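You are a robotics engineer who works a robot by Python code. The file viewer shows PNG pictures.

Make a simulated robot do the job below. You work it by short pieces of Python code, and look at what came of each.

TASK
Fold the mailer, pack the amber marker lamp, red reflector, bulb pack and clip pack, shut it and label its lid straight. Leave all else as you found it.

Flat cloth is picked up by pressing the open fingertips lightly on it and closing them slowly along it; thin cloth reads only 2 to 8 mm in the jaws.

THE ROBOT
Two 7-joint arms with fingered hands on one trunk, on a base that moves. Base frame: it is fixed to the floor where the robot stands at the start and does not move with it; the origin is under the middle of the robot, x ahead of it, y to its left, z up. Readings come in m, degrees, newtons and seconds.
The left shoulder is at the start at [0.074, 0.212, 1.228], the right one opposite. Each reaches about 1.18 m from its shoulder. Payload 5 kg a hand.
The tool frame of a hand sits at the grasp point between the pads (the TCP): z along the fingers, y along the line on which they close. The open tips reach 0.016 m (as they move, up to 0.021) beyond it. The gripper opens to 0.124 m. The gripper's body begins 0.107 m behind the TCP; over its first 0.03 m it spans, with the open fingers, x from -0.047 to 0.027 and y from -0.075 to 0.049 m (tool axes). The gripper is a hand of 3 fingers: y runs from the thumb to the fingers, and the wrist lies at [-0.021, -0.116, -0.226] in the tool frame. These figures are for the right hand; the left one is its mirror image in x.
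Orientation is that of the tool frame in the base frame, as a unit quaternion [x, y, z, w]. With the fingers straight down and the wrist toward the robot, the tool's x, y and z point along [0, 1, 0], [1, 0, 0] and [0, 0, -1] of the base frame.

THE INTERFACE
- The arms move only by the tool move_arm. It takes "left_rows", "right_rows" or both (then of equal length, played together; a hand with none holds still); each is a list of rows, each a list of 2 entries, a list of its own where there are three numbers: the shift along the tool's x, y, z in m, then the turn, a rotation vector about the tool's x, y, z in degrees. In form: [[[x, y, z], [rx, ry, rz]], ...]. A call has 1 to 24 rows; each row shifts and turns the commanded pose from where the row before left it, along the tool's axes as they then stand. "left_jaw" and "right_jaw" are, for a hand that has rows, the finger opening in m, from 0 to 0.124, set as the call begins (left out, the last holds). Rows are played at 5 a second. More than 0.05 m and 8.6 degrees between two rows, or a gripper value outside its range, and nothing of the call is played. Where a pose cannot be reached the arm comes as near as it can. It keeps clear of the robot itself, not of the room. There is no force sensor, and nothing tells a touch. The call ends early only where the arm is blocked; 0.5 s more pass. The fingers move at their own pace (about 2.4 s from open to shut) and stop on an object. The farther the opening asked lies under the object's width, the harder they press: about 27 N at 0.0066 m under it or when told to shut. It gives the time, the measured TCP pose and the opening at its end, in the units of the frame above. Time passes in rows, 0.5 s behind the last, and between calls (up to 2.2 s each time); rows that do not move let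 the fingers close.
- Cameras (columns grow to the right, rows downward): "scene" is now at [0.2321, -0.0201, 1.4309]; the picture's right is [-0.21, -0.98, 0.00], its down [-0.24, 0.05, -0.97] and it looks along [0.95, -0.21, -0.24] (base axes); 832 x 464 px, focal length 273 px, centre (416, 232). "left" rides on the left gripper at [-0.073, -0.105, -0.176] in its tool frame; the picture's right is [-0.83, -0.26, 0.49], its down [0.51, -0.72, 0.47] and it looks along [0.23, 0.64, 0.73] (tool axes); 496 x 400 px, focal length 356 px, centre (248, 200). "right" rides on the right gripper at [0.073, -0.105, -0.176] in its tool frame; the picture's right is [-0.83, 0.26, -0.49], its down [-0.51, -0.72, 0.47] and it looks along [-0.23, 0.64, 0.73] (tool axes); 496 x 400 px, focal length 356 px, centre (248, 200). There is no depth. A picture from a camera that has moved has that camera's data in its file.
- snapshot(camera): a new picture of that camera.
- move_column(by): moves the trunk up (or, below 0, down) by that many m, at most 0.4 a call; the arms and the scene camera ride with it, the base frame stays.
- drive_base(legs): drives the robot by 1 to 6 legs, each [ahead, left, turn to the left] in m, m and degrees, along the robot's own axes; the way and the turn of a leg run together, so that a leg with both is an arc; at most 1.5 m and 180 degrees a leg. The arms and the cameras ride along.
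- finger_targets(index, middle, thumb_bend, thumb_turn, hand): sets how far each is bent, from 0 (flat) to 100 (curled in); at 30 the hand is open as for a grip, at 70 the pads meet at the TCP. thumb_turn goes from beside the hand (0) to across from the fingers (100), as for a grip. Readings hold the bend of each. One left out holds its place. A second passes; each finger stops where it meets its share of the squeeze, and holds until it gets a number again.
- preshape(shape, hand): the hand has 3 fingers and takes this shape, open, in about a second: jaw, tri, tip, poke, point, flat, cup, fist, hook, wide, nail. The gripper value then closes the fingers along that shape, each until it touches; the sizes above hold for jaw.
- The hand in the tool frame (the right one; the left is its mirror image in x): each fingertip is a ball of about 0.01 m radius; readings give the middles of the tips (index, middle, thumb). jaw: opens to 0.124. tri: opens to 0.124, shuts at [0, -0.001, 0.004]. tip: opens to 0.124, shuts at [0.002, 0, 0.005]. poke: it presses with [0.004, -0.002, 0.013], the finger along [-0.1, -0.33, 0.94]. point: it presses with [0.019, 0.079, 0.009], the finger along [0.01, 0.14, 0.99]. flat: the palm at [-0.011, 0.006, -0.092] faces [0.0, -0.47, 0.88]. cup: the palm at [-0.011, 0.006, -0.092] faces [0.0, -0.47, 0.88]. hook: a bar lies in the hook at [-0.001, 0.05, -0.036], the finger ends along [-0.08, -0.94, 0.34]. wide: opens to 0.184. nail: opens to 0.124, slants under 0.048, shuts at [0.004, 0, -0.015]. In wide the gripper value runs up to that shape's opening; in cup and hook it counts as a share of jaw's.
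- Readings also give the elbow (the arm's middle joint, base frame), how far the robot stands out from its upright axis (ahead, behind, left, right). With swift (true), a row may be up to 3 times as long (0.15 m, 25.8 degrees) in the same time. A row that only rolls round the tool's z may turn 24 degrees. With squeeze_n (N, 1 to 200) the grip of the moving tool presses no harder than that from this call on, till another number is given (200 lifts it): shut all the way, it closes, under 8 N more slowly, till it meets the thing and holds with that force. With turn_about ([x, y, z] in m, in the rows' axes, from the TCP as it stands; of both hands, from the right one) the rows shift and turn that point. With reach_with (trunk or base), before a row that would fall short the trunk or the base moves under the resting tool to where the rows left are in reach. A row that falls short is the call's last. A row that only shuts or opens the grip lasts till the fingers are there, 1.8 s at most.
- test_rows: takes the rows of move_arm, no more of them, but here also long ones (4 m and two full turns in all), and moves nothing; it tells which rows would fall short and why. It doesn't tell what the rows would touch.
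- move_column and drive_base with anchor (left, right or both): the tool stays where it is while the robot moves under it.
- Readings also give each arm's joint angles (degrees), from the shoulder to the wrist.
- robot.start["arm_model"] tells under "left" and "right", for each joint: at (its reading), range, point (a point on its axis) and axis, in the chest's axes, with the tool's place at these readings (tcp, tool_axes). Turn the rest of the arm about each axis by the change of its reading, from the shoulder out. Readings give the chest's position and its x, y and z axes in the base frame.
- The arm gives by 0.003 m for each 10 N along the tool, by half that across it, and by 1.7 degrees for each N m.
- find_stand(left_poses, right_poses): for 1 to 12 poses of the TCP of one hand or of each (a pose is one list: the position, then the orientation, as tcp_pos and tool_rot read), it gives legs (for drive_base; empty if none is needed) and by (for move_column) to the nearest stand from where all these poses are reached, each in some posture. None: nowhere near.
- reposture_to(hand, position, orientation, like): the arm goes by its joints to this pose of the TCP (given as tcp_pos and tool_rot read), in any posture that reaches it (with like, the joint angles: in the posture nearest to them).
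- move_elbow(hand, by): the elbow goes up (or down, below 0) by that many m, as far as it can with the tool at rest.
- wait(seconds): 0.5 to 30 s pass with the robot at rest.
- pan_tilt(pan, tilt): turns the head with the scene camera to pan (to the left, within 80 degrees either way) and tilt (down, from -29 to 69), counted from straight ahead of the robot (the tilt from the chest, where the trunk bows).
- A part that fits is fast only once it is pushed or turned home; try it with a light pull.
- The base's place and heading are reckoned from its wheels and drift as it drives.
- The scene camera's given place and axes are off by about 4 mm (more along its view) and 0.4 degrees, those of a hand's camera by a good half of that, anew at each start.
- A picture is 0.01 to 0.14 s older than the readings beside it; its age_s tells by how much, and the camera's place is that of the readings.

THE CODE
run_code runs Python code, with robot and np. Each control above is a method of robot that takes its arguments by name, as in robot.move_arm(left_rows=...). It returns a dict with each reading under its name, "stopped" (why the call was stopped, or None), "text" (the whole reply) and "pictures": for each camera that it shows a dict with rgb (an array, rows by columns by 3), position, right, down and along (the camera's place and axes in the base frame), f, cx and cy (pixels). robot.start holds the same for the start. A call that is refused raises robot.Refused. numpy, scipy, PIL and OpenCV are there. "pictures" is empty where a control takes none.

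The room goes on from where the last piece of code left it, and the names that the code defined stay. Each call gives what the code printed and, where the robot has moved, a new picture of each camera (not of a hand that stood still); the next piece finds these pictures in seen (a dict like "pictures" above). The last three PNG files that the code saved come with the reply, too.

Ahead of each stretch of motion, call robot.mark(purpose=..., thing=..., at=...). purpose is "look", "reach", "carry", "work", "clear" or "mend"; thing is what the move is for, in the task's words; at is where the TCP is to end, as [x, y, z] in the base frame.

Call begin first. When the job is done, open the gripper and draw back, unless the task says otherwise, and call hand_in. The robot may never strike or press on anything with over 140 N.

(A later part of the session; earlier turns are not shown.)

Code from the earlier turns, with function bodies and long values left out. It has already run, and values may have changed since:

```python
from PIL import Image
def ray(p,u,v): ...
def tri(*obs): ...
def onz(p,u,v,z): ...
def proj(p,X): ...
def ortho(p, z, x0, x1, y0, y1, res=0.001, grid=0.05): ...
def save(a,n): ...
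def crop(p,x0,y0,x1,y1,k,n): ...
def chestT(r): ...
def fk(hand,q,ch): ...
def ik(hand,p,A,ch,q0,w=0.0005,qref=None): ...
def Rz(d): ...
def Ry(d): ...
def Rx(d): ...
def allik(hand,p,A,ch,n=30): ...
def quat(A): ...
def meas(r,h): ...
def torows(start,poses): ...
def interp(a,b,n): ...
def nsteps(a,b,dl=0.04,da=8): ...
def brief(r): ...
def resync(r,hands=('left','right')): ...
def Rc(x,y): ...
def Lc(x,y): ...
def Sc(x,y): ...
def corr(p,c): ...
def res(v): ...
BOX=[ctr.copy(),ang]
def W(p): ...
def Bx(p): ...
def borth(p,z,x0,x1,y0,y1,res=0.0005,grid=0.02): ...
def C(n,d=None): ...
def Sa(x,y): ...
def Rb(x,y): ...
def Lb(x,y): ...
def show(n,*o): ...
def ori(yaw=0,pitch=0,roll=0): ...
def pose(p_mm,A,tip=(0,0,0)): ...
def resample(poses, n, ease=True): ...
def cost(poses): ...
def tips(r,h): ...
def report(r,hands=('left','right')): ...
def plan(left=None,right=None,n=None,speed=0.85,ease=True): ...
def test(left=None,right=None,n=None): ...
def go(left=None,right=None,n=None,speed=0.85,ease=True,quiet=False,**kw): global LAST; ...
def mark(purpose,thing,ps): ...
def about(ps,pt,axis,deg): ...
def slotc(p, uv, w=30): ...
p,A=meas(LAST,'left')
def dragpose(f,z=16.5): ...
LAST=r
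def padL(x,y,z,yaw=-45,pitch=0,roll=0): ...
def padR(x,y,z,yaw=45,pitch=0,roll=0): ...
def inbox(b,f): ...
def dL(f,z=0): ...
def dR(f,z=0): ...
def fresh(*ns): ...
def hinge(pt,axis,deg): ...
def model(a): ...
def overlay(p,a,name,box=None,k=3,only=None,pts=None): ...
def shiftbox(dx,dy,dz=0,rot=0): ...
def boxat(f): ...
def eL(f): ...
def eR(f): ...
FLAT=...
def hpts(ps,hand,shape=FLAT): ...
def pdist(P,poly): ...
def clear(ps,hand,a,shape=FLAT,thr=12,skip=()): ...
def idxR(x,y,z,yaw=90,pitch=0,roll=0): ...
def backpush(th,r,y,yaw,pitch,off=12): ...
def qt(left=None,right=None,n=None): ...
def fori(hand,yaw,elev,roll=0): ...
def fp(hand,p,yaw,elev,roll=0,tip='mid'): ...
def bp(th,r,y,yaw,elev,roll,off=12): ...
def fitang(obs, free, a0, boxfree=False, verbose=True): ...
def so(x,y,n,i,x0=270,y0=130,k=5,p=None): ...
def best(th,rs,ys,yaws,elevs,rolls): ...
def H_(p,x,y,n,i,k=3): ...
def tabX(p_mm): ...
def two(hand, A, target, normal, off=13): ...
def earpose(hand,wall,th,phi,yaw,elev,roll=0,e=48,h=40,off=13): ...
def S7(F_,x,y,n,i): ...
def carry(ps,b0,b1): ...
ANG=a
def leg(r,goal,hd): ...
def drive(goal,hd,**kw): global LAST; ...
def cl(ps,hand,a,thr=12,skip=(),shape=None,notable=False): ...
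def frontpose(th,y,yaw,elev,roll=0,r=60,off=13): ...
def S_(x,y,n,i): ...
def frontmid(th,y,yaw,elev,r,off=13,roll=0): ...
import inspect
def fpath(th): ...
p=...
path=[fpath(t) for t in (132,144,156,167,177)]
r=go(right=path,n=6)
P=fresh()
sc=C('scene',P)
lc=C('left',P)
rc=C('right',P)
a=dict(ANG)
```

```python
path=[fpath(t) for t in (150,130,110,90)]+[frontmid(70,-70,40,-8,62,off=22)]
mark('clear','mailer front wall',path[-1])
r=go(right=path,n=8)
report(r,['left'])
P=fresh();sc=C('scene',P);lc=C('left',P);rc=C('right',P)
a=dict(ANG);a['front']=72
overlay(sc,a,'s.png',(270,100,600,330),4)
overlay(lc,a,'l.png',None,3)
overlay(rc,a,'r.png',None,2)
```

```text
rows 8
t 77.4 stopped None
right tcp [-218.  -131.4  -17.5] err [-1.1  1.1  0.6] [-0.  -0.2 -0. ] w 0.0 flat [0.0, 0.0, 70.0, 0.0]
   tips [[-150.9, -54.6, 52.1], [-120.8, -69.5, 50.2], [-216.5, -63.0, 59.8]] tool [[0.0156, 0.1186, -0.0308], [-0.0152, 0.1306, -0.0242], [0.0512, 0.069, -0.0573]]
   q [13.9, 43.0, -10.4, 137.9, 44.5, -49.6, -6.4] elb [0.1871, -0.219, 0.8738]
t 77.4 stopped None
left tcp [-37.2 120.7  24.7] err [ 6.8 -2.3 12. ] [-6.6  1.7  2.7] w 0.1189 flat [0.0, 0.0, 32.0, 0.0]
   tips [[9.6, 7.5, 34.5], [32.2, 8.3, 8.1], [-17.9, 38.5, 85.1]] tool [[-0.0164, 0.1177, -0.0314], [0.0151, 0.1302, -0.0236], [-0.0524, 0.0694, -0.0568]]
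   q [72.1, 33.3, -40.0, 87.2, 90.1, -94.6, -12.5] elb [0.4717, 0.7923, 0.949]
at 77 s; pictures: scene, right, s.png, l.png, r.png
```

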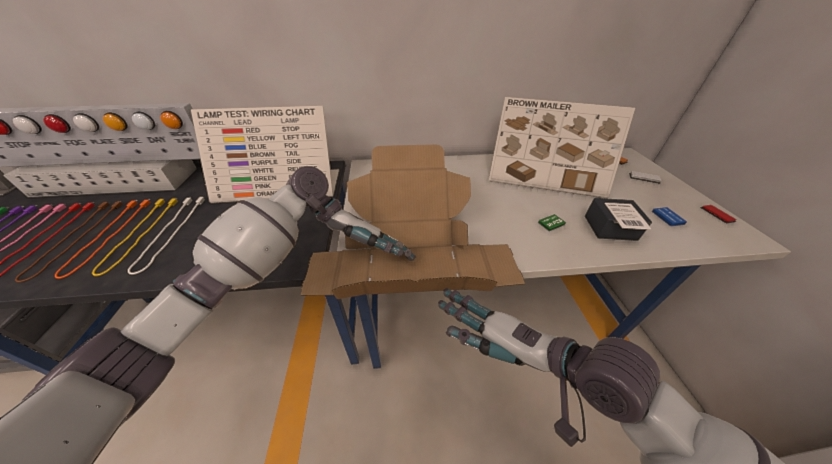

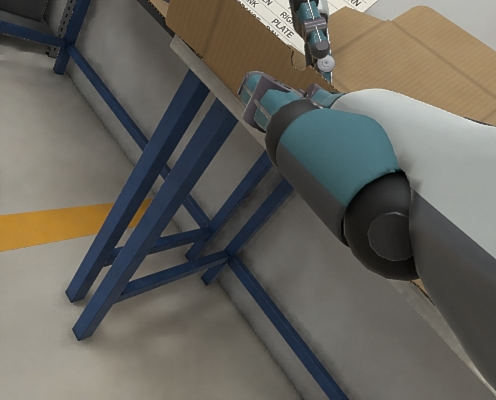

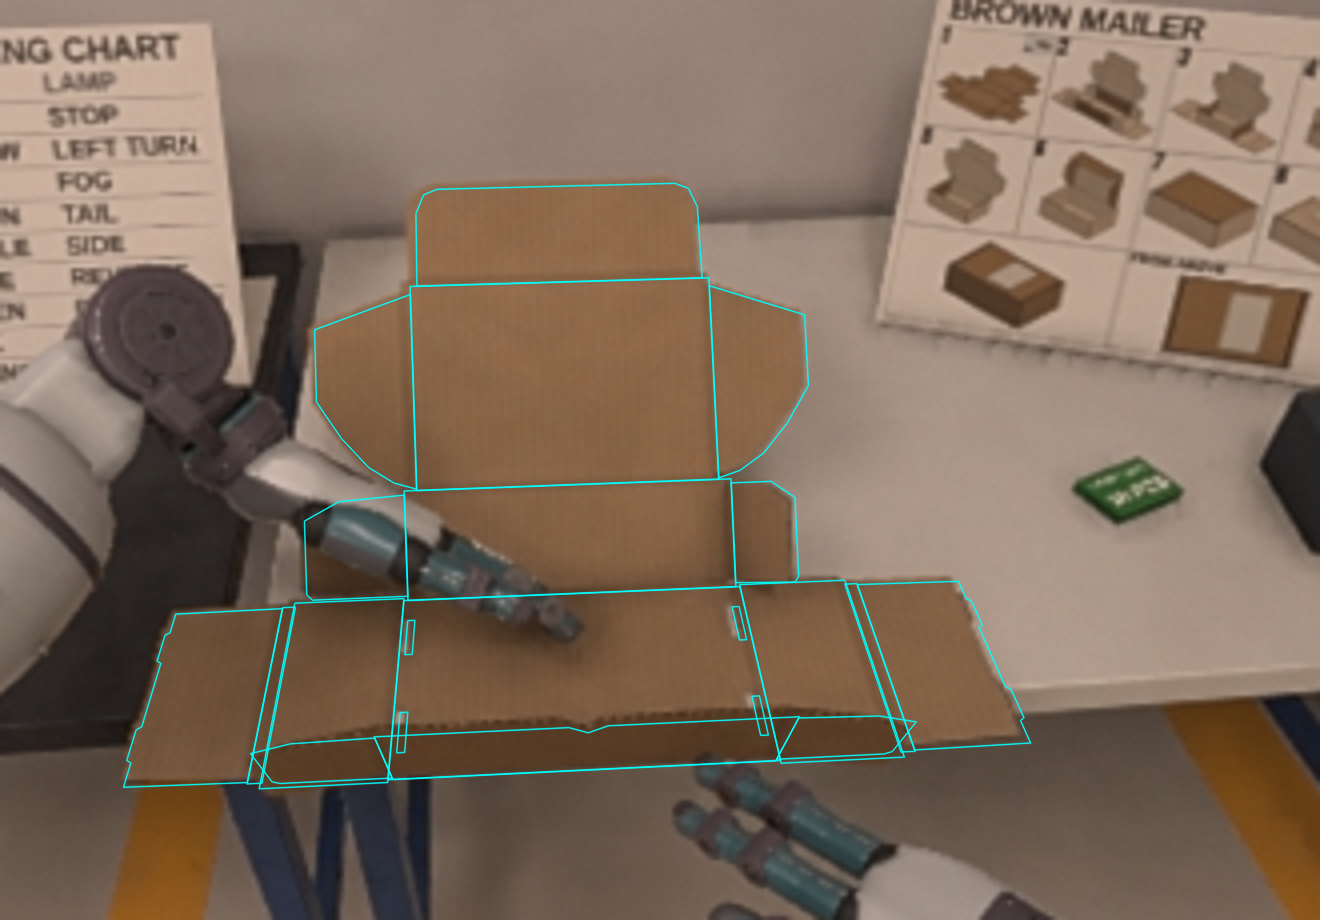

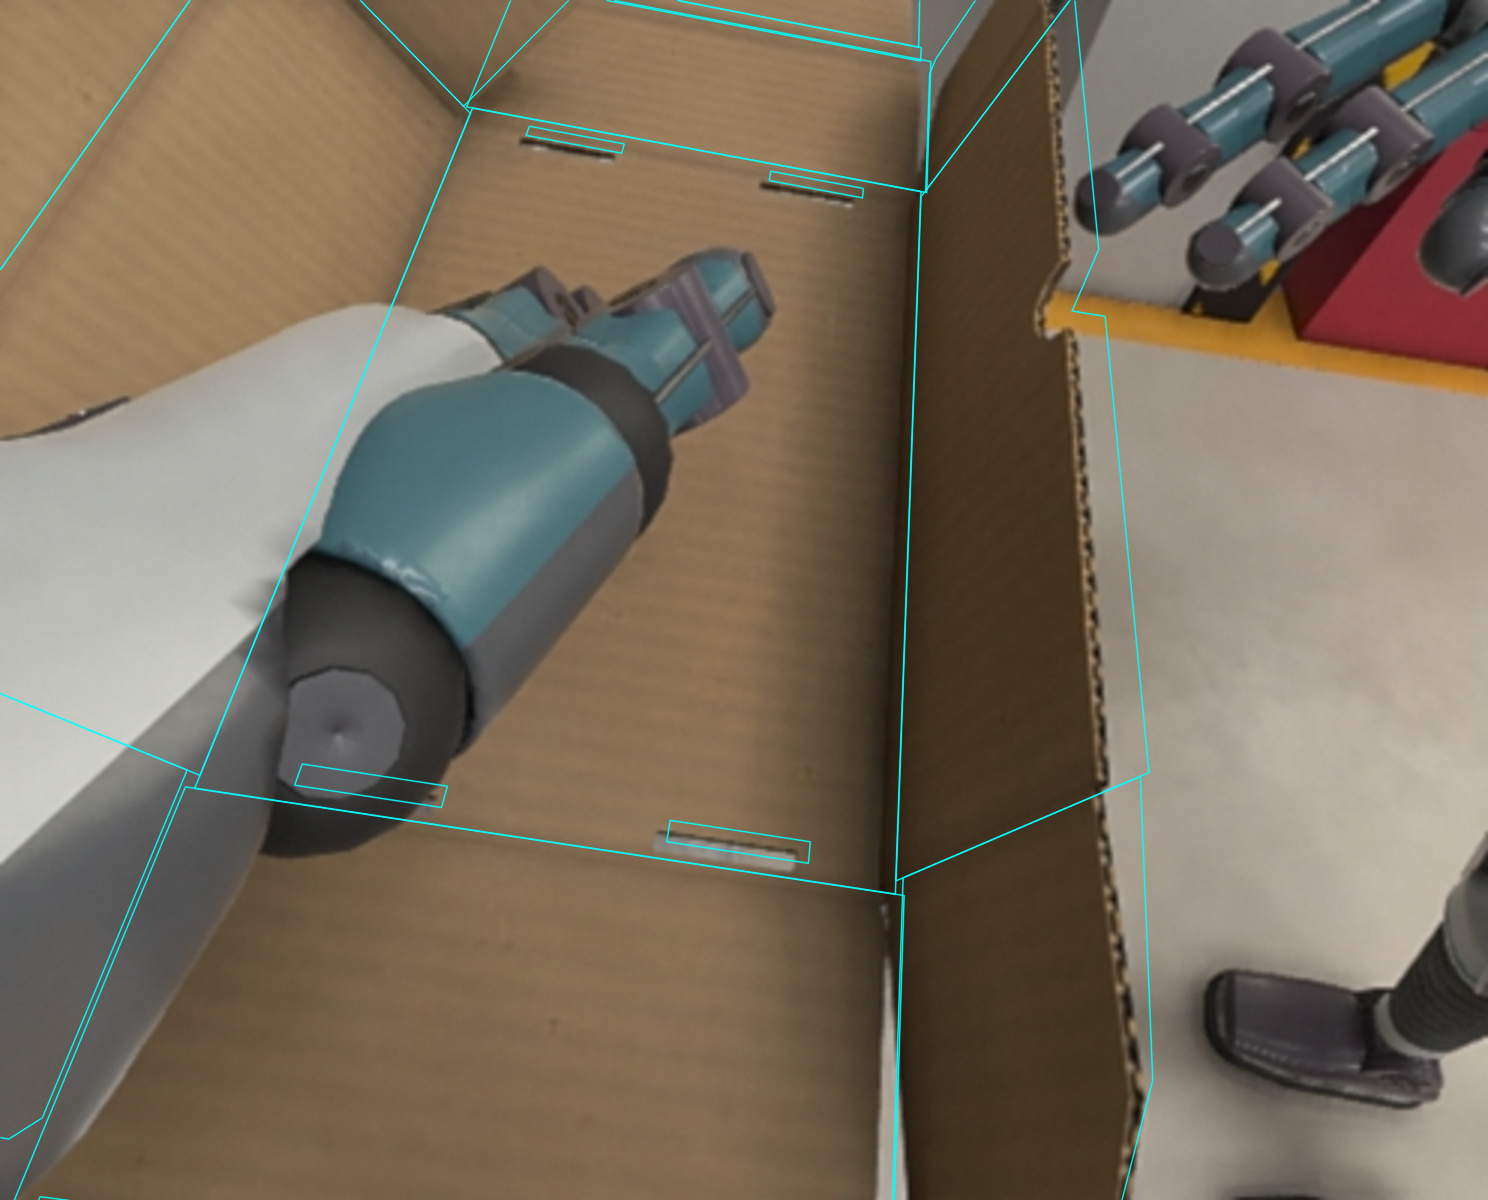

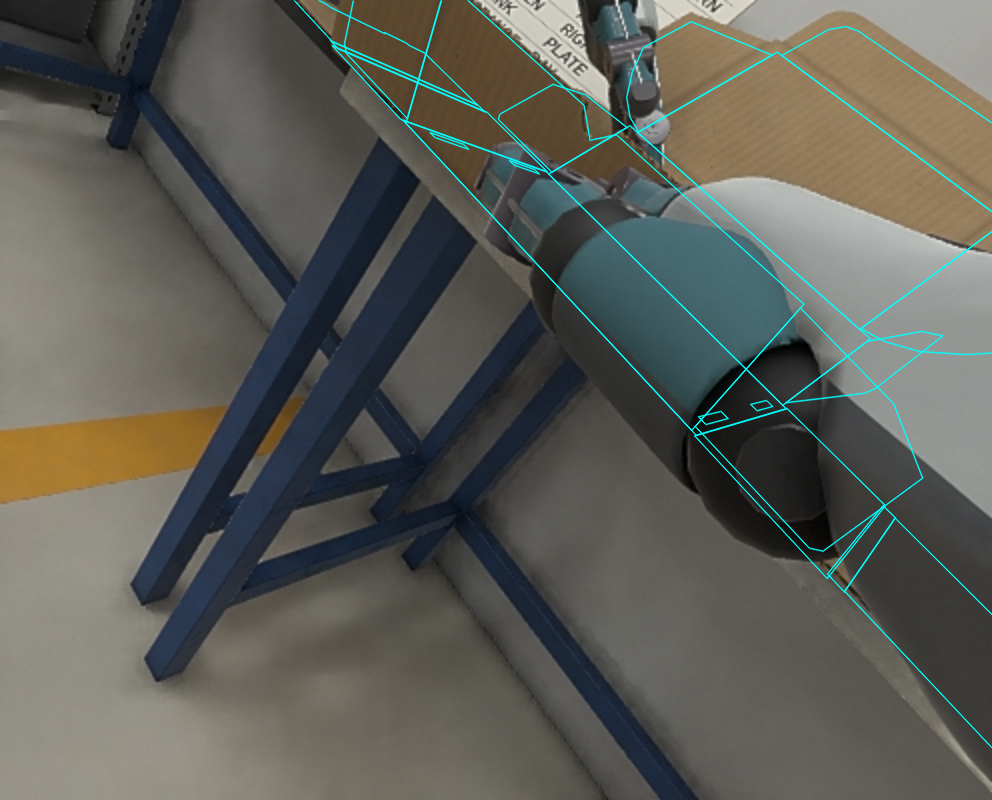

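```python
M=model(a)
for n in ('slotBR','slotFR','slotFL','front','eFL','iR','iL','tuck'): print(n,M[n].round(0).tolist())
obs=[H_(lc,521,138,'slotBR',3),H_(lc,614,155,'slotBR',2),H_(lc,762,183,'slotFR',2),H_(lc,853,200,'slotFR',3),H_(lc,658,830,'slotFL',1),H_(lc,797,851,'slotFL',0),
     H_(lc,1102,790,'front',1),H_(lc,1070,335,'front',2),H_(lc,1066,262,'front',4)]
a2,b2=fitang(obs,['front'],a,True)
```

```text
slotBR [[57.0, -113.0, 0.0], [25.0, -113.0, 0.0], [25.0, -118.0, 0.0], [57.0, -118.0, 0.0]]
slotFR [[-57.0, -113.0, 0.0], [-25.0, -113.0, 0.0], [-25.0, -118.0, 0.0], [-57.0, -118.0, 0.0]]
slotFL [[-57.0, 113.0, 0.0], [-25.0, 113.0, 0.0], [-25.0, 118.0, 0.0], [-57.0, 118.0, 0.0]]
front [[-77.0, 119.0, 0.0], [-101.0, 119.0, 74.0], [-101.0, 11.0, 74.0], [-98.0, 0.0, 65.0], [-101.0, -11.0, 74.0], [-101.0, -119.0, 74.0], [-77.0, -119.0, 0.0]]
eFL [[-78.0, 119.0, 3.0], [-78.0, 187.0, 3.0], [-79.0, 191.0, 7.0], [-96.0, 191.0, 57.0], [-100.0, 166.0, 69.0], [-100.0, 119.0, 72.0]]
iR [[-74.0, -208.0, 0.0], [-73.0, -283.0, 0.0], [-55.0, -283.0, 0.0], [-53.0, -286.0, 0.0], [-29.0, -286.0, 0.0], [-27.0, -283.0, 0.0], [27.0, -283.0, 0.0], [29.0, -286.0, 0.0], [53.0, -286.0, 0.0], [55.0, -283.0, 0.0], [73.0, -283.0, 0.0], [74.0, -208.0, 0.0]]
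iL [[-74.0, 208.0, 0.0], [-73.0, 283.0, 0.0], [-55.0, 283.0, 0.0], [-53.0, 286.0, 0.0], [-29.0, 286.0, 0.0], [-27.0, 283.0, 0.0], [27.0, 283.0, 0.0], [29.0, 286.0, 0.0], [53.0, 286.0, 0.0], [55.0, 283.0, 0.0], [73.0, 283.0, 0.0], [74.0, 208.0, 0.0]]
tuck [[239.0, 105.0, 162.0], [277.0, 104.0, 200.0], [287.0, 98.0, 210.0], [290.0, 88.0, 213.0], [290.0, -88.0, 213.0], [287.0, -98.0, 210.0], [277.0, -104.0, 200.0], [239.0, -105.0, 162.0]]
{'front': np.float64(76.1), 'dx': np.float64(2.6), 'dy': np.float64(4.9), 'rot': np.float64(-0.3)} res [-0.3 -1.6  0.5 -1.3  0.3 -1.3  1.1 -1.1 -2.   3.1 -1.1  3.5  0.8  0.4  1.1 -4.4  0.9 -3. ]
at 77 s; pictures: none, as the robot has not moved
```

```python
shiftbox(2.5,4.2,0,-0.3);ANG['front']=75.5;EDGE=-42
mark('reach','mailer front right ear',fp('right',[-110,-175,30],40,-8,-80))
r=robot.preshape(shape='wide',hand='right');LAST=r
report(r,['right'])
P=fresh();sc=C('scene',P);lc=C('left',P);rc=C('right',P)
save(crop(sc,(400,250,660,450),5) if False else np.array(Image.fromarray(sc['rgb']).crop((400,250,660,450)).resize((1300,1000),Image.BICUBIC)),'s.png')
save(np.array(Image.fromarray(rc['rgb']).resize((992,800),Image.BICUBIC)),'r.png')
save(np.array(Image.fromarray(lc['rgb']).resize((992,800),Image.BICUBIC)),'l.png')
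```

```text
t 78.3 stopped None
right tcp [-219.5 -136.9  -17.7] err [-0.8  1.   0.4] [-0.1 -0.3 -0.1] w 0.1531 wide [14.0, 16.0, 1.0, 77.0]
   tips [[-157.3, -72.7, 35.2], [-140.9, -90.1, 34.6], [-296.3, -184.5, -38.8]] tool [[0.0084, 0.1018, -0.019], [-0.0155, 0.1027, -0.0179], [0.0135, -0.0911, -0.011]]
   q [13.9, 43.0, -10.4, 137.9, 44.6, -49.6, -6.5] elb [0.187, -0.2191, 0.877]
at 78 s; pictures: scene, right, s.png, r.png, l.png
```

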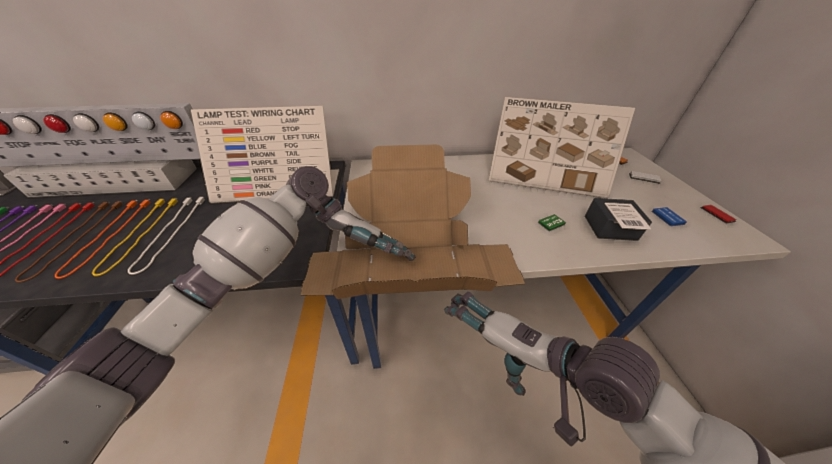

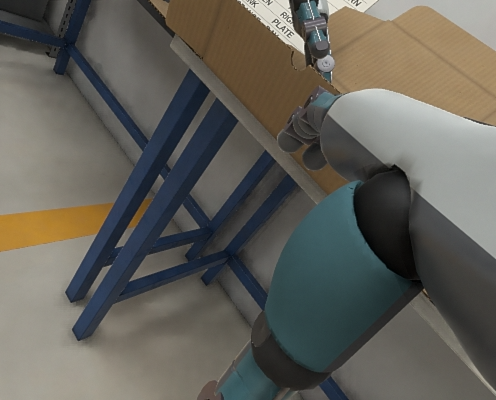

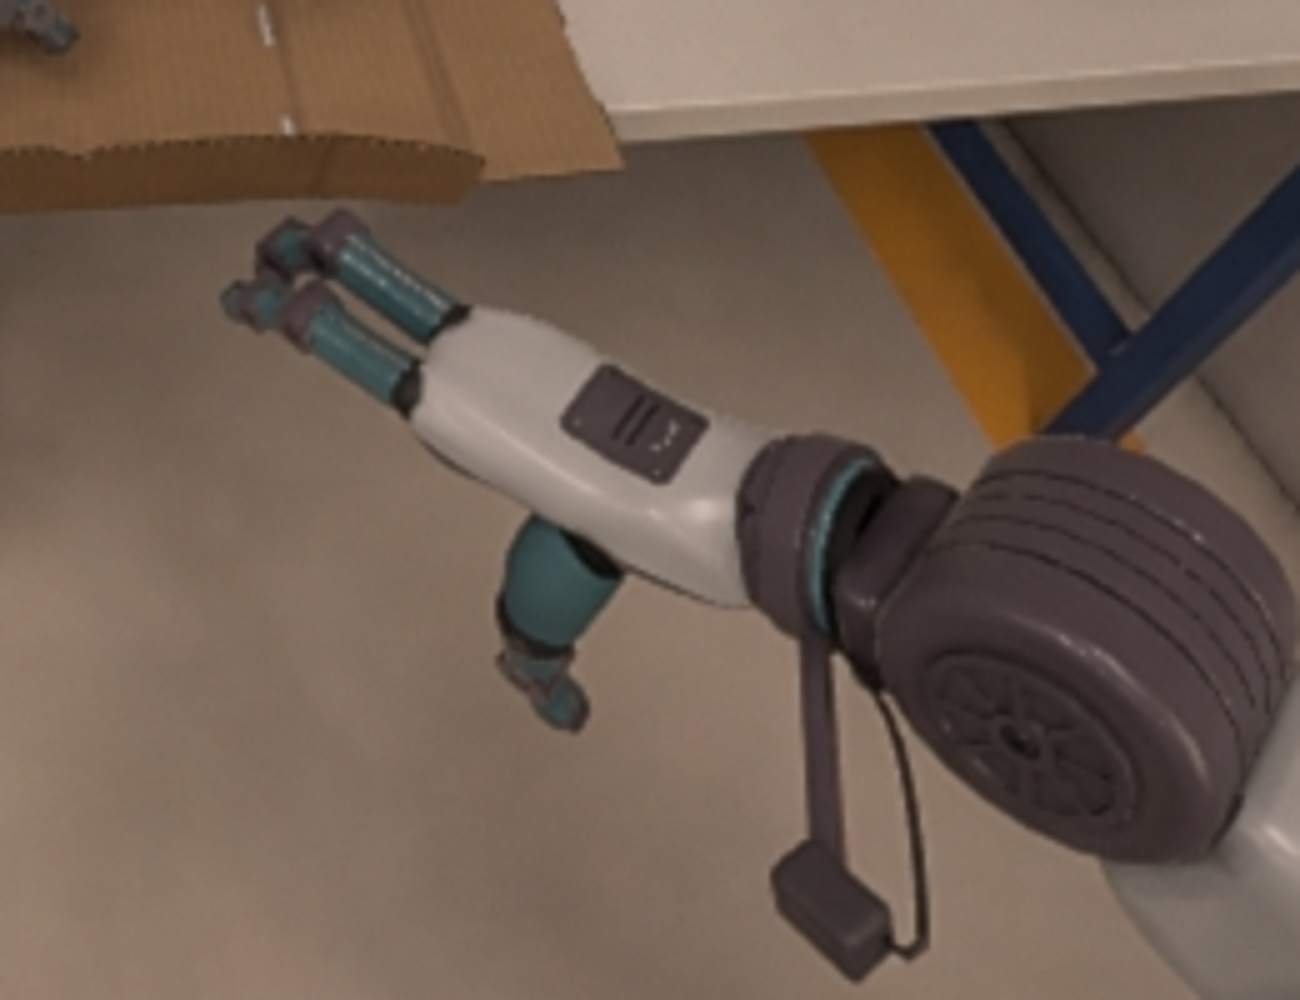

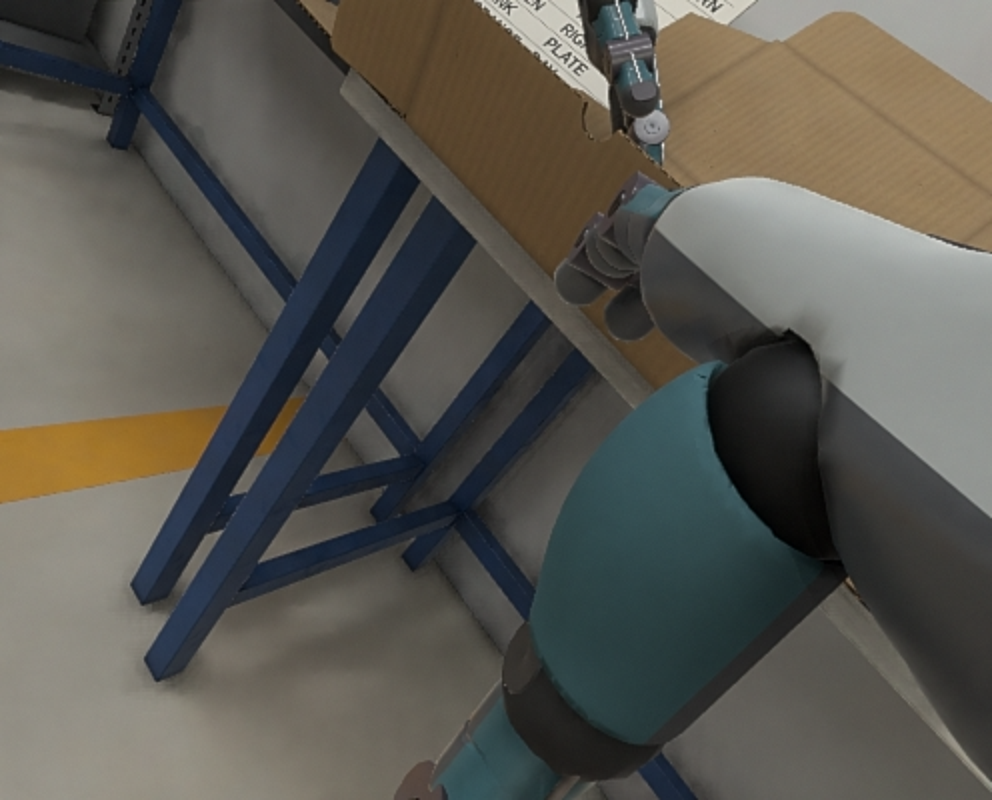

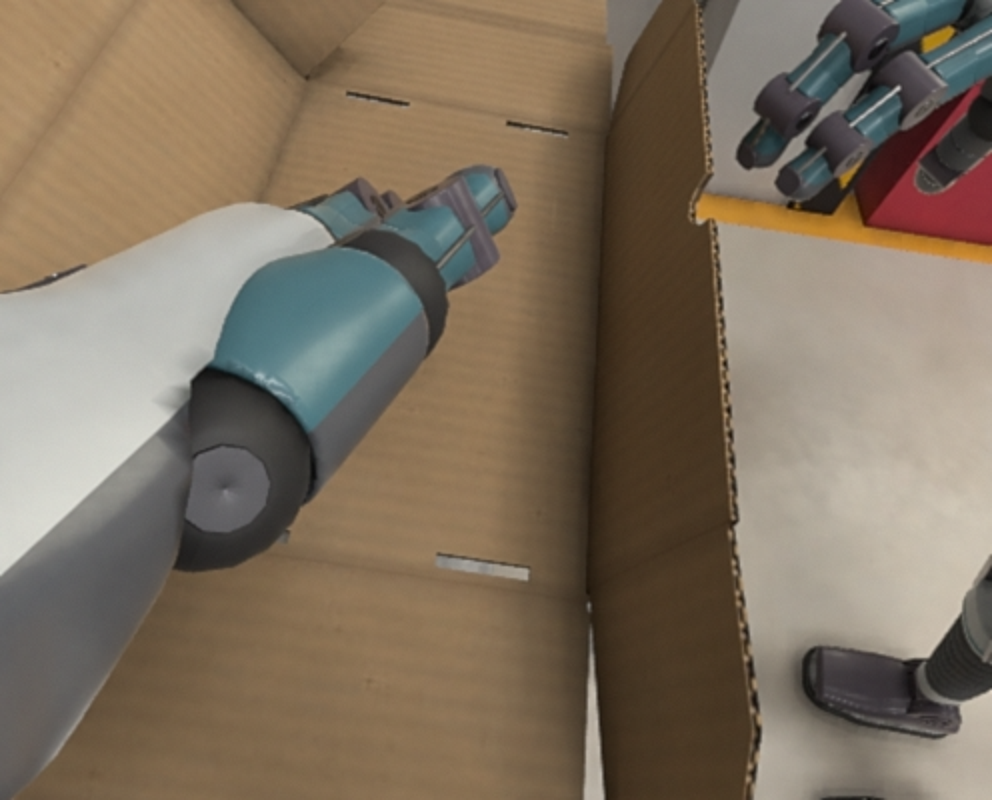

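```python
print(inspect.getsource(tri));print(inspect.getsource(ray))
r=robot.snapshot(camera='scene');report(r,['right'])
p,A=meas(r,'right')
def tt(*o):
    X=tri(*o) if False else None
def tri2(obs):
    Am=np.zeros((3,3));b=np.zeros(3)
    for c,u,v in obs:
        d=c['along']*c['f']+c['right']*(u-c['cx'])+c['down']*(v-c['cy']);d=np.array(d,float);d/=np.linalg.norm(d)
        Mx=np.eye(3)-np.outer(d,d);Am+=Mx;b+=Mx@c['position']
    return np.linalg.solve(Am,b)
def S(x,y): return (sc,400+x/5,250+y/5)
def L(x,y): return (lc,x/2,y/2)
def R_(x,y): return (rc,x/2,y/2)
for n,o in dict(mPIP=[S(338,238),L(860,35)],mDIP=[S(280,250),L(785,105)],iPIP=[S(308,312),L(910,88)],iDIP=[S(258,305),L(838,150)],iTIP=[S(238,300),L(797,180)],tbase=[S(575,555),R_(770,430)],tMCP=[S(535,635),R_(570,690)],tIP=[S(540,680),R_(440,800)]).items():
    print(n,(A.T@(tri2(o)-p)*1000).round(1))
```

```text
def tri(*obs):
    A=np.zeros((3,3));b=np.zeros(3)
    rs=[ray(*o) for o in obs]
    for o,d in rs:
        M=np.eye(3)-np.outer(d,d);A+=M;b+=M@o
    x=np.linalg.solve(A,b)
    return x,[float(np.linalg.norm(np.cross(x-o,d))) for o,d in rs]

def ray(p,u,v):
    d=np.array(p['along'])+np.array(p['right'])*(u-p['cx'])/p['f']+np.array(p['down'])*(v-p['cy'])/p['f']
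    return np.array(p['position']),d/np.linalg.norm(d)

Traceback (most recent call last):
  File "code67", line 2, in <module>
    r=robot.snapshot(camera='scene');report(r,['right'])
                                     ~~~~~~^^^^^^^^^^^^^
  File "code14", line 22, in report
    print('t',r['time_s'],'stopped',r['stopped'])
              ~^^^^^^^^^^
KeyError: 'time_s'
at 78 s; pictures: none, as the robot has not moved
```

```python
p,A=meas(LAST,'right')
def S(x,y): return (sc,400+x/5,250+y/5)
def L(x,y): return (lc,x/2,y/2)
def R_(x,y): return (rc,x/2,y/2)
for n,o in dict(mPIP=[S(338,238),L(860,35)],mDIP=[S(280,250),L(785,105)],iPIP=[S(308,312),L(910,88)],iDIP=[S(258,305),L(838,150)],iTIP=[S(238,300),L(797,180)],tbase=[S(575,555),R_(770,430)],tMCP=[S(535,635),R_(570,690)],tIP=[S(540,680),R_(440,800)]).items():
    x,e=tri(*o);print(n,(A.T@(x-p)*1000).round(1),np.round(e,4))
print(LAST['text'])
```

```text
mPIP [-16.   96.4 -70. ] [0.0026 0.0026]
mDIP [-14.7 109.5 -34.7] [0.0009 0.0009]
iPIP [ 12.3  83.6 -63.8] [0.0008 0.0008]
iDIP [ 11.4  98.5 -32.8] [0.0004 0.0004]
iTIP [  8.5 105.5 -15.2] [0.0004 0.0004]
tbase [  20.2  -34.  -117.5] [0.0031 0.0031]
tMCP [ 18.4 -57.1 -64.2] [0.0096 0.0096]
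tIP [ 18.7 -75.2 -34.2] [0.0059 0.0059]
time_s: 78.3
left_tcp_pos: [0.7738, 0.4829, 0.8452]
left_tool_rot: [0.913, 0.26, -0.313, -0.025]
left_width: 0.1189
left_shape: flat
left_bend: [0.0, 0.0, 32.0, 0.0]
left_fingertips: [[-0.0164, 0.1177, -0.0314], [0.0151, 0.1302, -0.0236], [-0.0524, 0.0694, -0.0568]]
left_joint angles: [72.1, 33.3, -40.0, 87.2, 90.1, -94.6, -12.5]
left_elbow: [0.4717, 0.7923, 0.949]
right_tcp_pos: [0.6285, 0.2087, 0.8028]
right_tool_rot: [0.355, 0.918, 0.162, 0.066]
right_width: 0.1531
right_shape: wide
right_bend: [14.0, 16.0, 1.0, 77.0]
right_fingertips: [[0.0084, 0.1018, -0.019], [-0.0155, 0.1027, -0.0179], [0.0135, -0.0911, -0.011]]
right_joint angles: [13.9, 43.0, -10.4, 137.9, 44.6, -49.6, -6.5]
right_elbow: [0.187, -0.2191, 0.877]
trunk travel left (down, up): [-0.423, 0.141]
robot x, y, heading: [0.1241, 0.3144, 4.5]
stands out: [0.823, 0.264, 0.552, 0.627]
chest position: [0.1799, 0.3167, 1.2369]
chest axes: [[0.8806, 0.0658, -0.4693], [-0.0745, 0.9972, 0.0], [0.4679, 0.0349, 0.8831]]
head pan, tilt: [0.1, 42.1]
at 78 s; pictures: none, as the robot has not moved
```

```python
def caps(**k):
    out={}
    for n,(pts,rs) in k.items():
        for i in range(len(pts)-1): out[n+str(i)]=(list(np.array(pts[i])/1000),list(np.array(pts[i+1])/1000),rs[i]/1000,rs[i+1]/1000)
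    for n in ('palmA','palmB','wrist','cam'): out[n]=FLAT[n]
    return out
WIDE=caps(mid=([(-14,48,-76),(-15,95,-64),(-15,107,-35),(-15.5,103,-18)],[12,12,11,10]),idx=([(12,42,-74),(12,84,-62),(11,99,-33),(8.4,102,-19)],[12,12,11,10]),
          th=([(15,-34,-117),(10,-62,-68),(8,-85,-35),(3,-100,-15)],[21,18,13,11]))
def vori(psi,beta=0,gam=0,hand='right'):
    if hand=='right':
        A0=np.array([[0,1,0],[0,0,1],[1,0,0]],float)  # columns x=+Z,y=+X,z=+Y
        return Rz(BOX[1]+psi)@Rx(-beta)@A0@Rz(gam)
    A0=np.array([[0,1,0],[0,0,-1],[-1,0,0]],float)
    return Rz(BOX[1]-psi)@Rx(beta)@A0@Rz(-gam)
print(vori(0).round(2),np.linalg.det(vori(0)),np.linalg.det(vori(0,hand='left')))
WM=np.array([-.0155,.103,-.018]);WI=np.array([.0084,.102,-.019])
def twog(A,target,normal,off,tipsT):
    Rb=Rz(-BOX[1])@A;T=[Rb@t*1000 for t in tipsT];c=np.mean(T,0)
    d=min((t-c)@normal for t in T)
    return pose(np.asarray(target)+normal*(off-d),A,np.mean(tipsT,0))
def earg(side,wall,th,phi,A,tipsT,e=48,h=30,off=12):
    sx=1 if wall=='B' else -1;sy=-1 if side=='R' else 1
    t,p=np.radians(th),np.radians(phi)
    u=np.array([sx*np.cos(t),0,np.sin(t)]);n=np.array([-sx*np.sin(t),0,np.cos(t)]);o=np.array([0,sy,0.])
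    ed=np.cos(p)*o+np.sin(p)*n;m=-(np.cos(p)*n-np.sin(p)*o)
    return twog(A,np.array([sx*77,sy*119,0])+h*u+e*ed,m,off,tipsT)
phis=[-25,-8,15,40,65,90,110,127,142]
def frp(phi): 
    s=np.clip(phi/142,0,1)
    return earg('R','F',74,phi,vori(-38+43*s,8),[WM,WI],e=52,h=29)
path=[frp(f) for f in phis]
print(qt(right=path))
for f,p in zip(phis,path):
    a=dict(ANG);a['eFR']=max(f,0);a['front']=74
    print(f,(Bx(p[0]+p[1]@WM)*1000).round(),(Bx(p[0]+p[1]@WI)*1000).round(),cl(p,'right',a,shape=WIDE))
P_,n=plan(None,[path[0]])
print(n,[cl(p,'right',ANG,shape=WIDE) for p in P_['right']])
```

```text
[[ 0.    0.99 -0.13]
 [ 0.    0.13  0.99]
 [ 1.    0.    0.  ]] 1.0 1.0
(21, 'ok')
-25 [-119. -161.    6.] [-119. -159.   30.] []
-8 [-107. -170.   10.] [-106. -167.   34.] [(9, 'idx2', 'eFR')]
15 [ -87. -175.   16.] [ -86. -172.   39.] [(2, 'idx2', 'eFR'), (7, 'mid2', 'oR'), (9, 'mid2', 'eFR'), (12, 'idx1', 'eFR'), (12, 'mid1', 'oR')]
40 [ -64. -170.   22.] [ -64. -167.   46.] [(2, 'idx2', 'eFR'), (9, 'mid2', 'eFR'), (12, 'mid2', 'oR')]
65 [ -45. -155.   27.] [ -46. -153.   51.] [(2, 'idx2', 'eFR'), (7, 'mid2', 'eFR')]
90 [ -35. -133.   30.] [ -35. -131.   54.] [(2, 'idx2', 'eFR'), (4, 'mid2', 'eFR')]
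110 [ -34. -114.   31.] [ -34. -111.   54.] [(2, 'idx2', 'eFR'), (2, 'mid2', 'eFR')]
127 [-37. -99.  30.] [-38. -97.  53.] [(2, 'mid2', 'eFR'), (4, 'idx2', 'eFR')]
142 [-43. -87.  28.] [-45. -85.  52.] [(2, 'mid2', 'eFR'), (5, 'idx2', 'eFR'), (10, 'idx0', 'eFR'), (10, 'idx0', 'front'), (12, 'idx1', 'eFR')]
15 [[], [], [], [], [], [(12, 'mid1', 'eFR'), (12, 'mid2', 'eFR')], [(11, 'mid1', 'eFR'), (11, 'mid2', 'eFR')], [(11, 'mid1', 'eFR'), (11, 'mid2', 'eFR')], [], [], [], [], [], [], []]
at 78 s; pictures: scene
```

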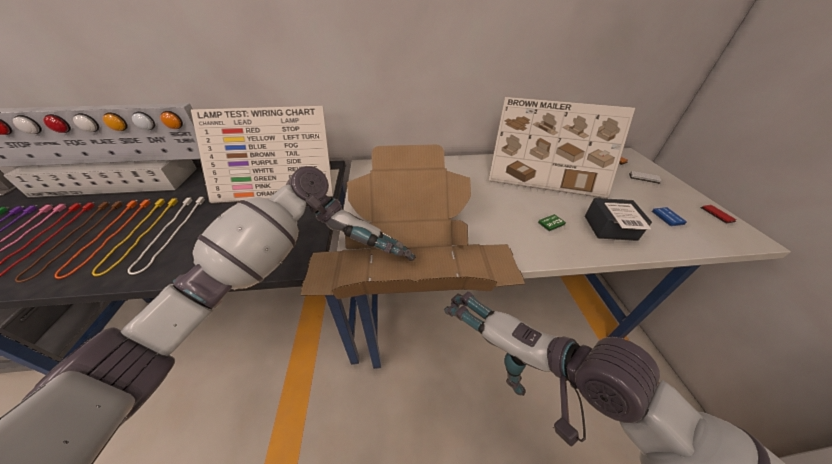

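```python
def frp(phi): 
    s=np.clip(phi/142,0,1)
    return earg('R','F',74,phi,vori(-38+43*s,8),[WM,WI],e=52,h=37-8*min(1,s*1.5))
path=[frp(f) for f in phis]
mark('work','mailer front right ear',path[-1])
r=go(right=path,n=24)
report(r,['left'])
P=fresh();sc=C('scene',P);lc=C('left',P);rc=C('right',P)
a=dict(ANG);a['front']=72;a['eFR']=138
overlay(sc,a,'s.png',(270,100,600,330),4)
overlay(lc,a,'l.png',None,2)
overlay(rc,a,'r.png',None,2)
```

```text
rows 24
t 83.8 stopped None
right tcp [-148.1  -73.9   40.5] err [-0.3  2.6 -0. ] [ 0.  -0.3 -0.2] w 0.183 wide [14.0, 16.0, 0.0, 100.0]
   tips [[-46.3, -81.9, 52.6], [-44.0, -84.7, 28.1], [-249.4, -102.3, 43.0]] tool [[0.0092, 0.1007, -0.0185], [-0.0155, 0.1027, -0.0179], [0.0, -0.1034, -0.0196]]
   q [23.2, 37.1, -14.4, 115.7, 102.7, -37.2, 17.1] elb [0.2359, -0.1716, 0.8379]
t 83.8 stopped None
left tcp [-40.5 116.3  24.8] err [ 6.6 -2.3 12.1] [-6.6  1.8  2.9] w 0.1189 flat [0.0, 0.0, 32.0, 0.0]
   tips [[6.6, 3.2, 34.8], [29.2, 4.0, 8.3], [-21.0, 34.1, 85.3]] tool [[-0.0164, 0.1177, -0.0314], [0.0151, 0.1302, -0.0236], [-0.0524, 0.0694, -0.0568]]
   q [72.0, 33.3, -40.0, 87.2, 90.1, -94.6, -12.8] elb [0.4717, 0.7923, 0.949]
at 84 s; pictures: scene, right, s.png, l.png, r.png
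```

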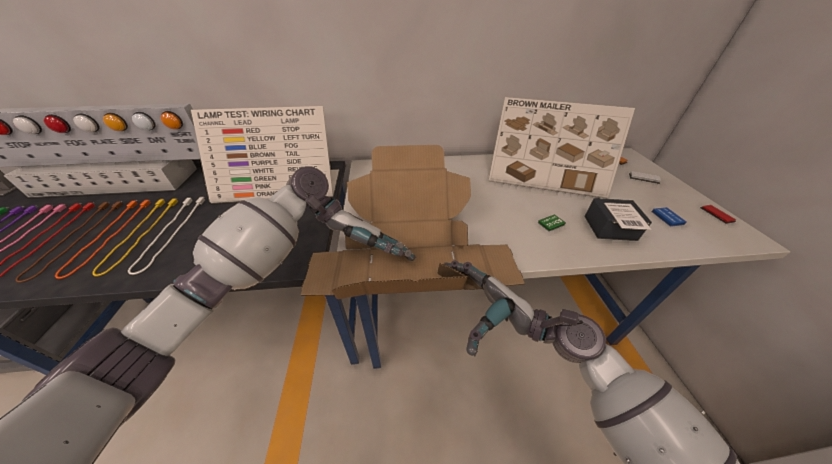

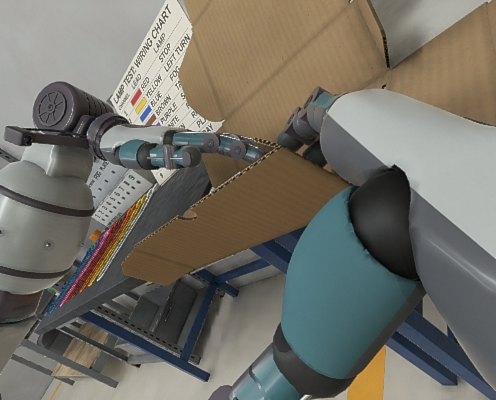

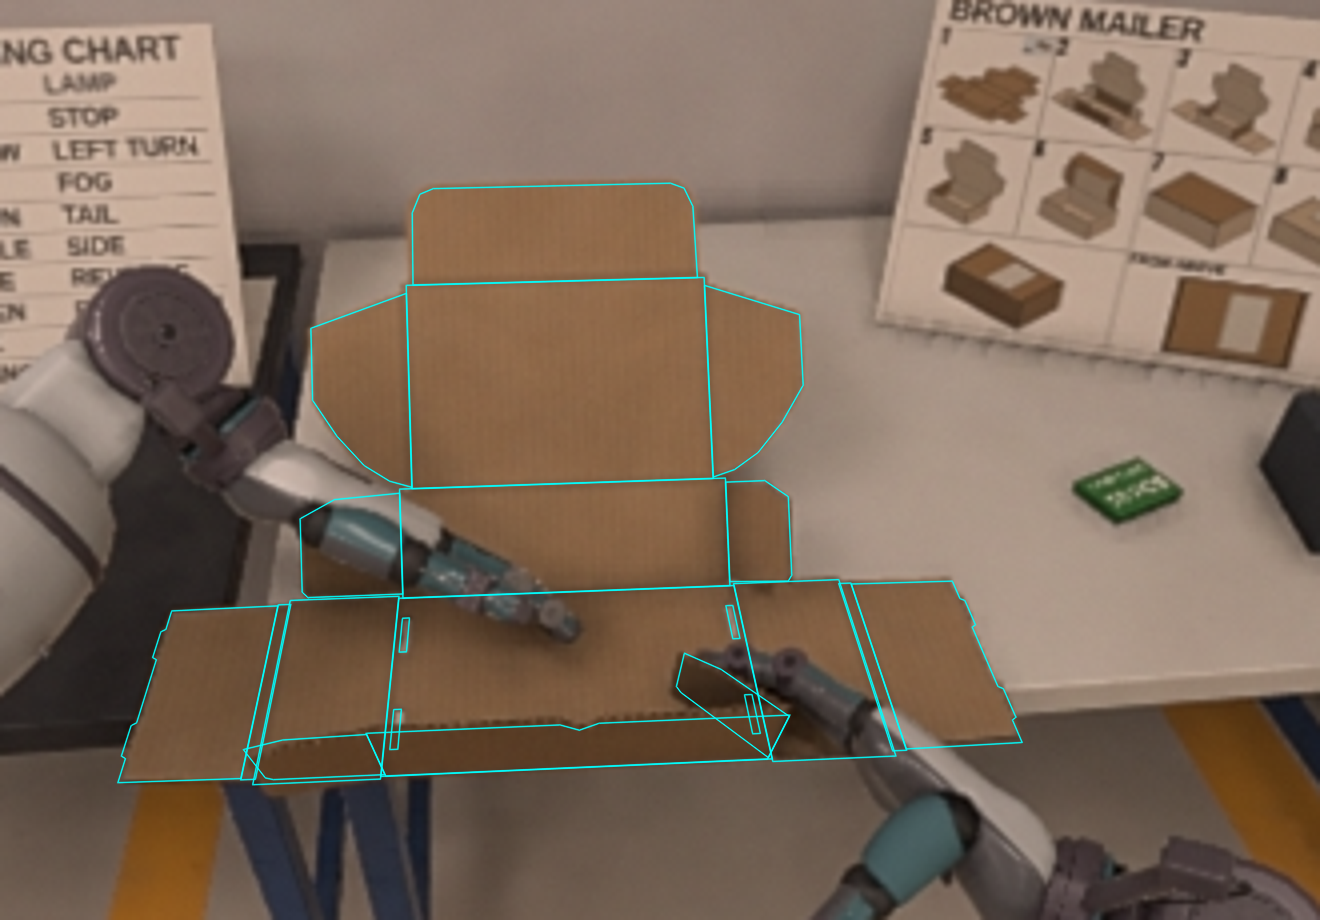

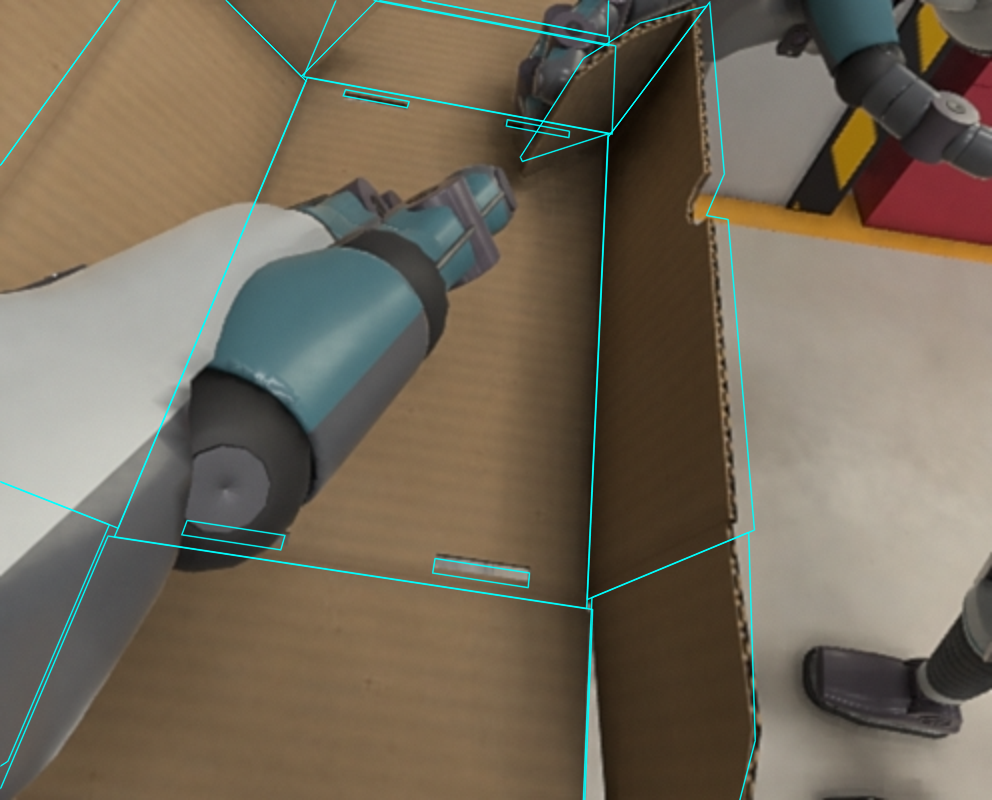

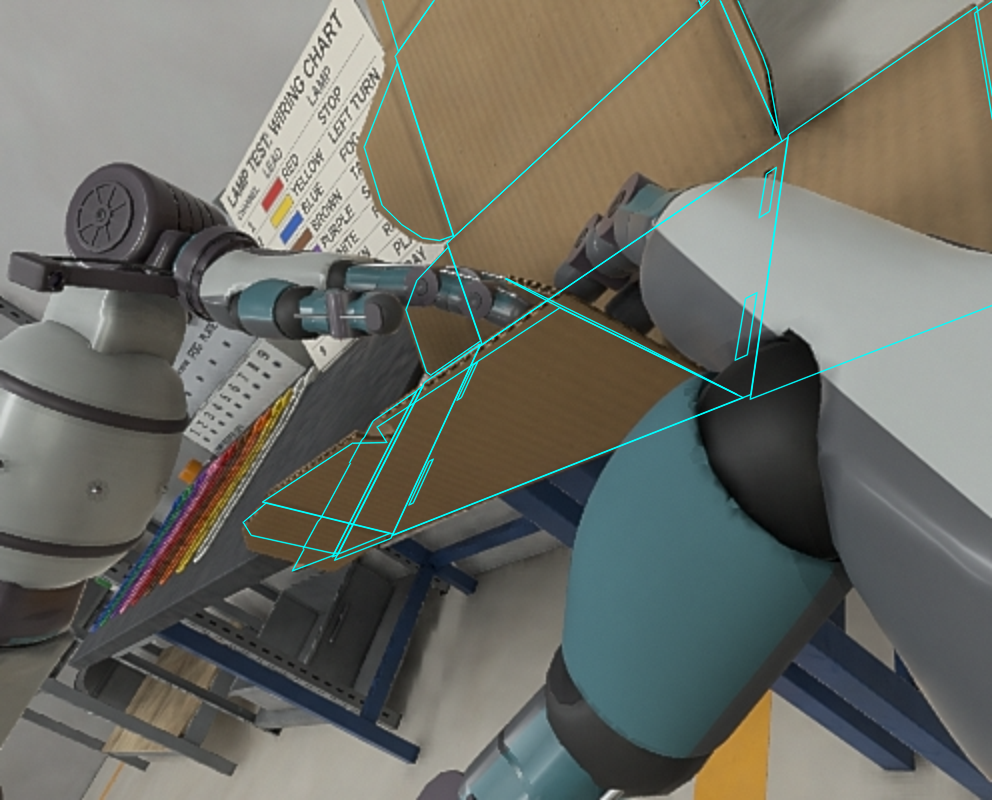

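```python
WM=np.array([-.0155,.1027,-.0179]);WI=np.array([.0092,.1007,-.0185]);WT=np.array([0,-.1034,-.0196]);WC=(WM+WI)/2
WIDE=caps(mid=([(-14,48,-76),(-15,95,-64),(-15,107,-35),(-15.5,103,-18)],[12,12,11,10]),idx=([(12,42,-74),(12,84,-62),(11,98,-33),(9,101,-18.5)],[12,12,11,10]),
          th=([(12,-34,-117),(6,-63,-70),(3,-87,-39),(0,-103.4,-19.6)],[21,18,13,11]))
ANG.update(front=76,eFR=72,eFL=-15)
def vb(th,z,y,psi,beta,off=11.5):
    t=np.radians(th);m=np.array([np.sin(t),0,-np.cos(t)])
    A=vori(psi,beta);Rb=Rz(-BOX[1])@A;T=[Rb@q*1000 for q in (WM,WI)];c=np.mean(T,0)
    d=min((q-c)@m for q in T)
    x=77+(off-d+z*np.cos(t))/np.sin(t)
    return pose([x,y,z],A,WC)
out=[pose([-25,-112,42],vori(8,10),WC),pose([-15,-150,42],vori(11,11),WC),pose([20,-178,40],vori(14,12),WC),pose([100,-180,36],vori(16,12),WC),pose([140,-160,33],vori(16,12),WC),pose([146,-125,32],vori(16,12),WC),vb(43,32,-102,16,12)]
pull=[vb(55,36,-102,16,12),vb(67,40,-102,15,12),vb(79,43,-102,13,12),vb(88,45,-102,8,12),vb(89,45,-102,0,12)]
print(qt(right=out),qt(right=out+pull))
for p in out:
    print((Bx(p[0]+p[1]@WI)*1000).round(),(Bx(p[0]+p[1]@WT)*1000).round(),cl(p,'right',ANG,shape=WIDE))
for t,p in zip((55,67,79,88,89),pull):
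    a=dict(ANG);a['back']=t
    print(t,(Bx(p[0]+p[1]@WI)*1000).round(),(Bx(p[0]+p[1]@WM)*1000).round(),(Bx(p[0]+p[1]@WT)*1000).round(),cl(p,'right',a,shape=WIDE),'L',cl(meas(LAST,'left'),'left',a,skip=('base',),notable=True))
```

```text
(9, 'ok') (12, 'ok')
[ -26. -110.   54.] [-228. -141.   45.] [(-11, 'idx1', 'eFR'), (-11, 'mid1', 'eFR'), (-1, 'mid2', 'eFR'), (3, 'idx2', 'eFR'), (5, 'idx0', 'eFR'), (8, 'mid0', 'eFR')]
[ -16. -148.   54.] [-216. -190.   45.] [(-2, 'idx2', 'eFR'), (1, 'mid2', 'eFR'), (11, 'idx1', 'eFR')]
[  18. -176.   52.] [-179. -228.   43.] []
[  98. -178.   48.] [ -97. -237.   39.] [(7, 'wrist', 'table')]
[ 138. -158.   45.] [ -57. -217.   36.] [(3, 'wrist', 'table')]
[ 144. -123.   44.] [ -51. -182.   35.] [(2, 'wrist', 'table'), (6, 'idx1', 'dR'), (6, 'idx2', 'dR'), (9, 'idx2', 'back'), (9, 'idx2', 'eBR'), (12, 'mid2', 'table')]
[ 141. -100.   44.] [ -54. -159.   35.] [(-2, 'idx1', 'dR'), (0, 'idx1', 'back'), (1, 'idx1', 'eBR'), (2, 'idx0', 'dR'), (2, 'idx2', 'back'), (2, 'idx2', 'dR')]
55 [ 125. -100.   48.] [ 128. -104.   24.] [ -71. -159.   39.] [(-3, 'idx1', 'back'), (-3, 'idx1', 'eBR'), (-1, 'idx2', 'back'), (0, 'idx2', 'eBR'), (2, 'idx1', 'dR'), (2, 'idx1', 'lid')] L []
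67 [ 112. -100.   52.] [ 115. -104.   28.] [ -85. -156.   43.] [(-2, 'idx1', 'back'), (-2, 'idx1', 'eBR'), (0, 'idx2', 'back'), (1, 'idx2', 'eBR'), (6, 'idx1', 'dR'), (6, 'idx1', 'lid')] L []
79 [  99. -100.   55.] [ 102. -104.   31.] [ -99. -149.   46.] [(-2, 'idx1', 'back'), (-2, 'idx1', 'eBR'), (0, 'idx2', 'back'), (1, 'idx2', 'eBR'), (9, 'idx1', 'dR'), (9, 'idx1', 'lid')] L []
88 [  91. -100.   57.] [  93. -104.   33.] [-111. -131.   48.] [(-3, 'idx1', 'back'), (-3, 'idx1', 'eBR'), (0, 'idx2', 'back'), (1, 'idx2', 'eBR'), (5, 'mid2', 'back'), (7, 'palmB', 'eBR')] L [(-3, 'wrist', 'dL')]
89 [  89. -100.   57.] [  91. -104.   33.] [-115. -103.   48.] [(-7, 'th1', 'eFR'), (-7, 'th1', 'front'), (-6, 'idx1', 'back'), (-6, 'idx1', 'eBR'), (-6, 'th2', 'eFR'), (-6, 'th2', 'front')] L [(-6, 'wrist', 'dL')]
at 84 s; pictures: scene
```

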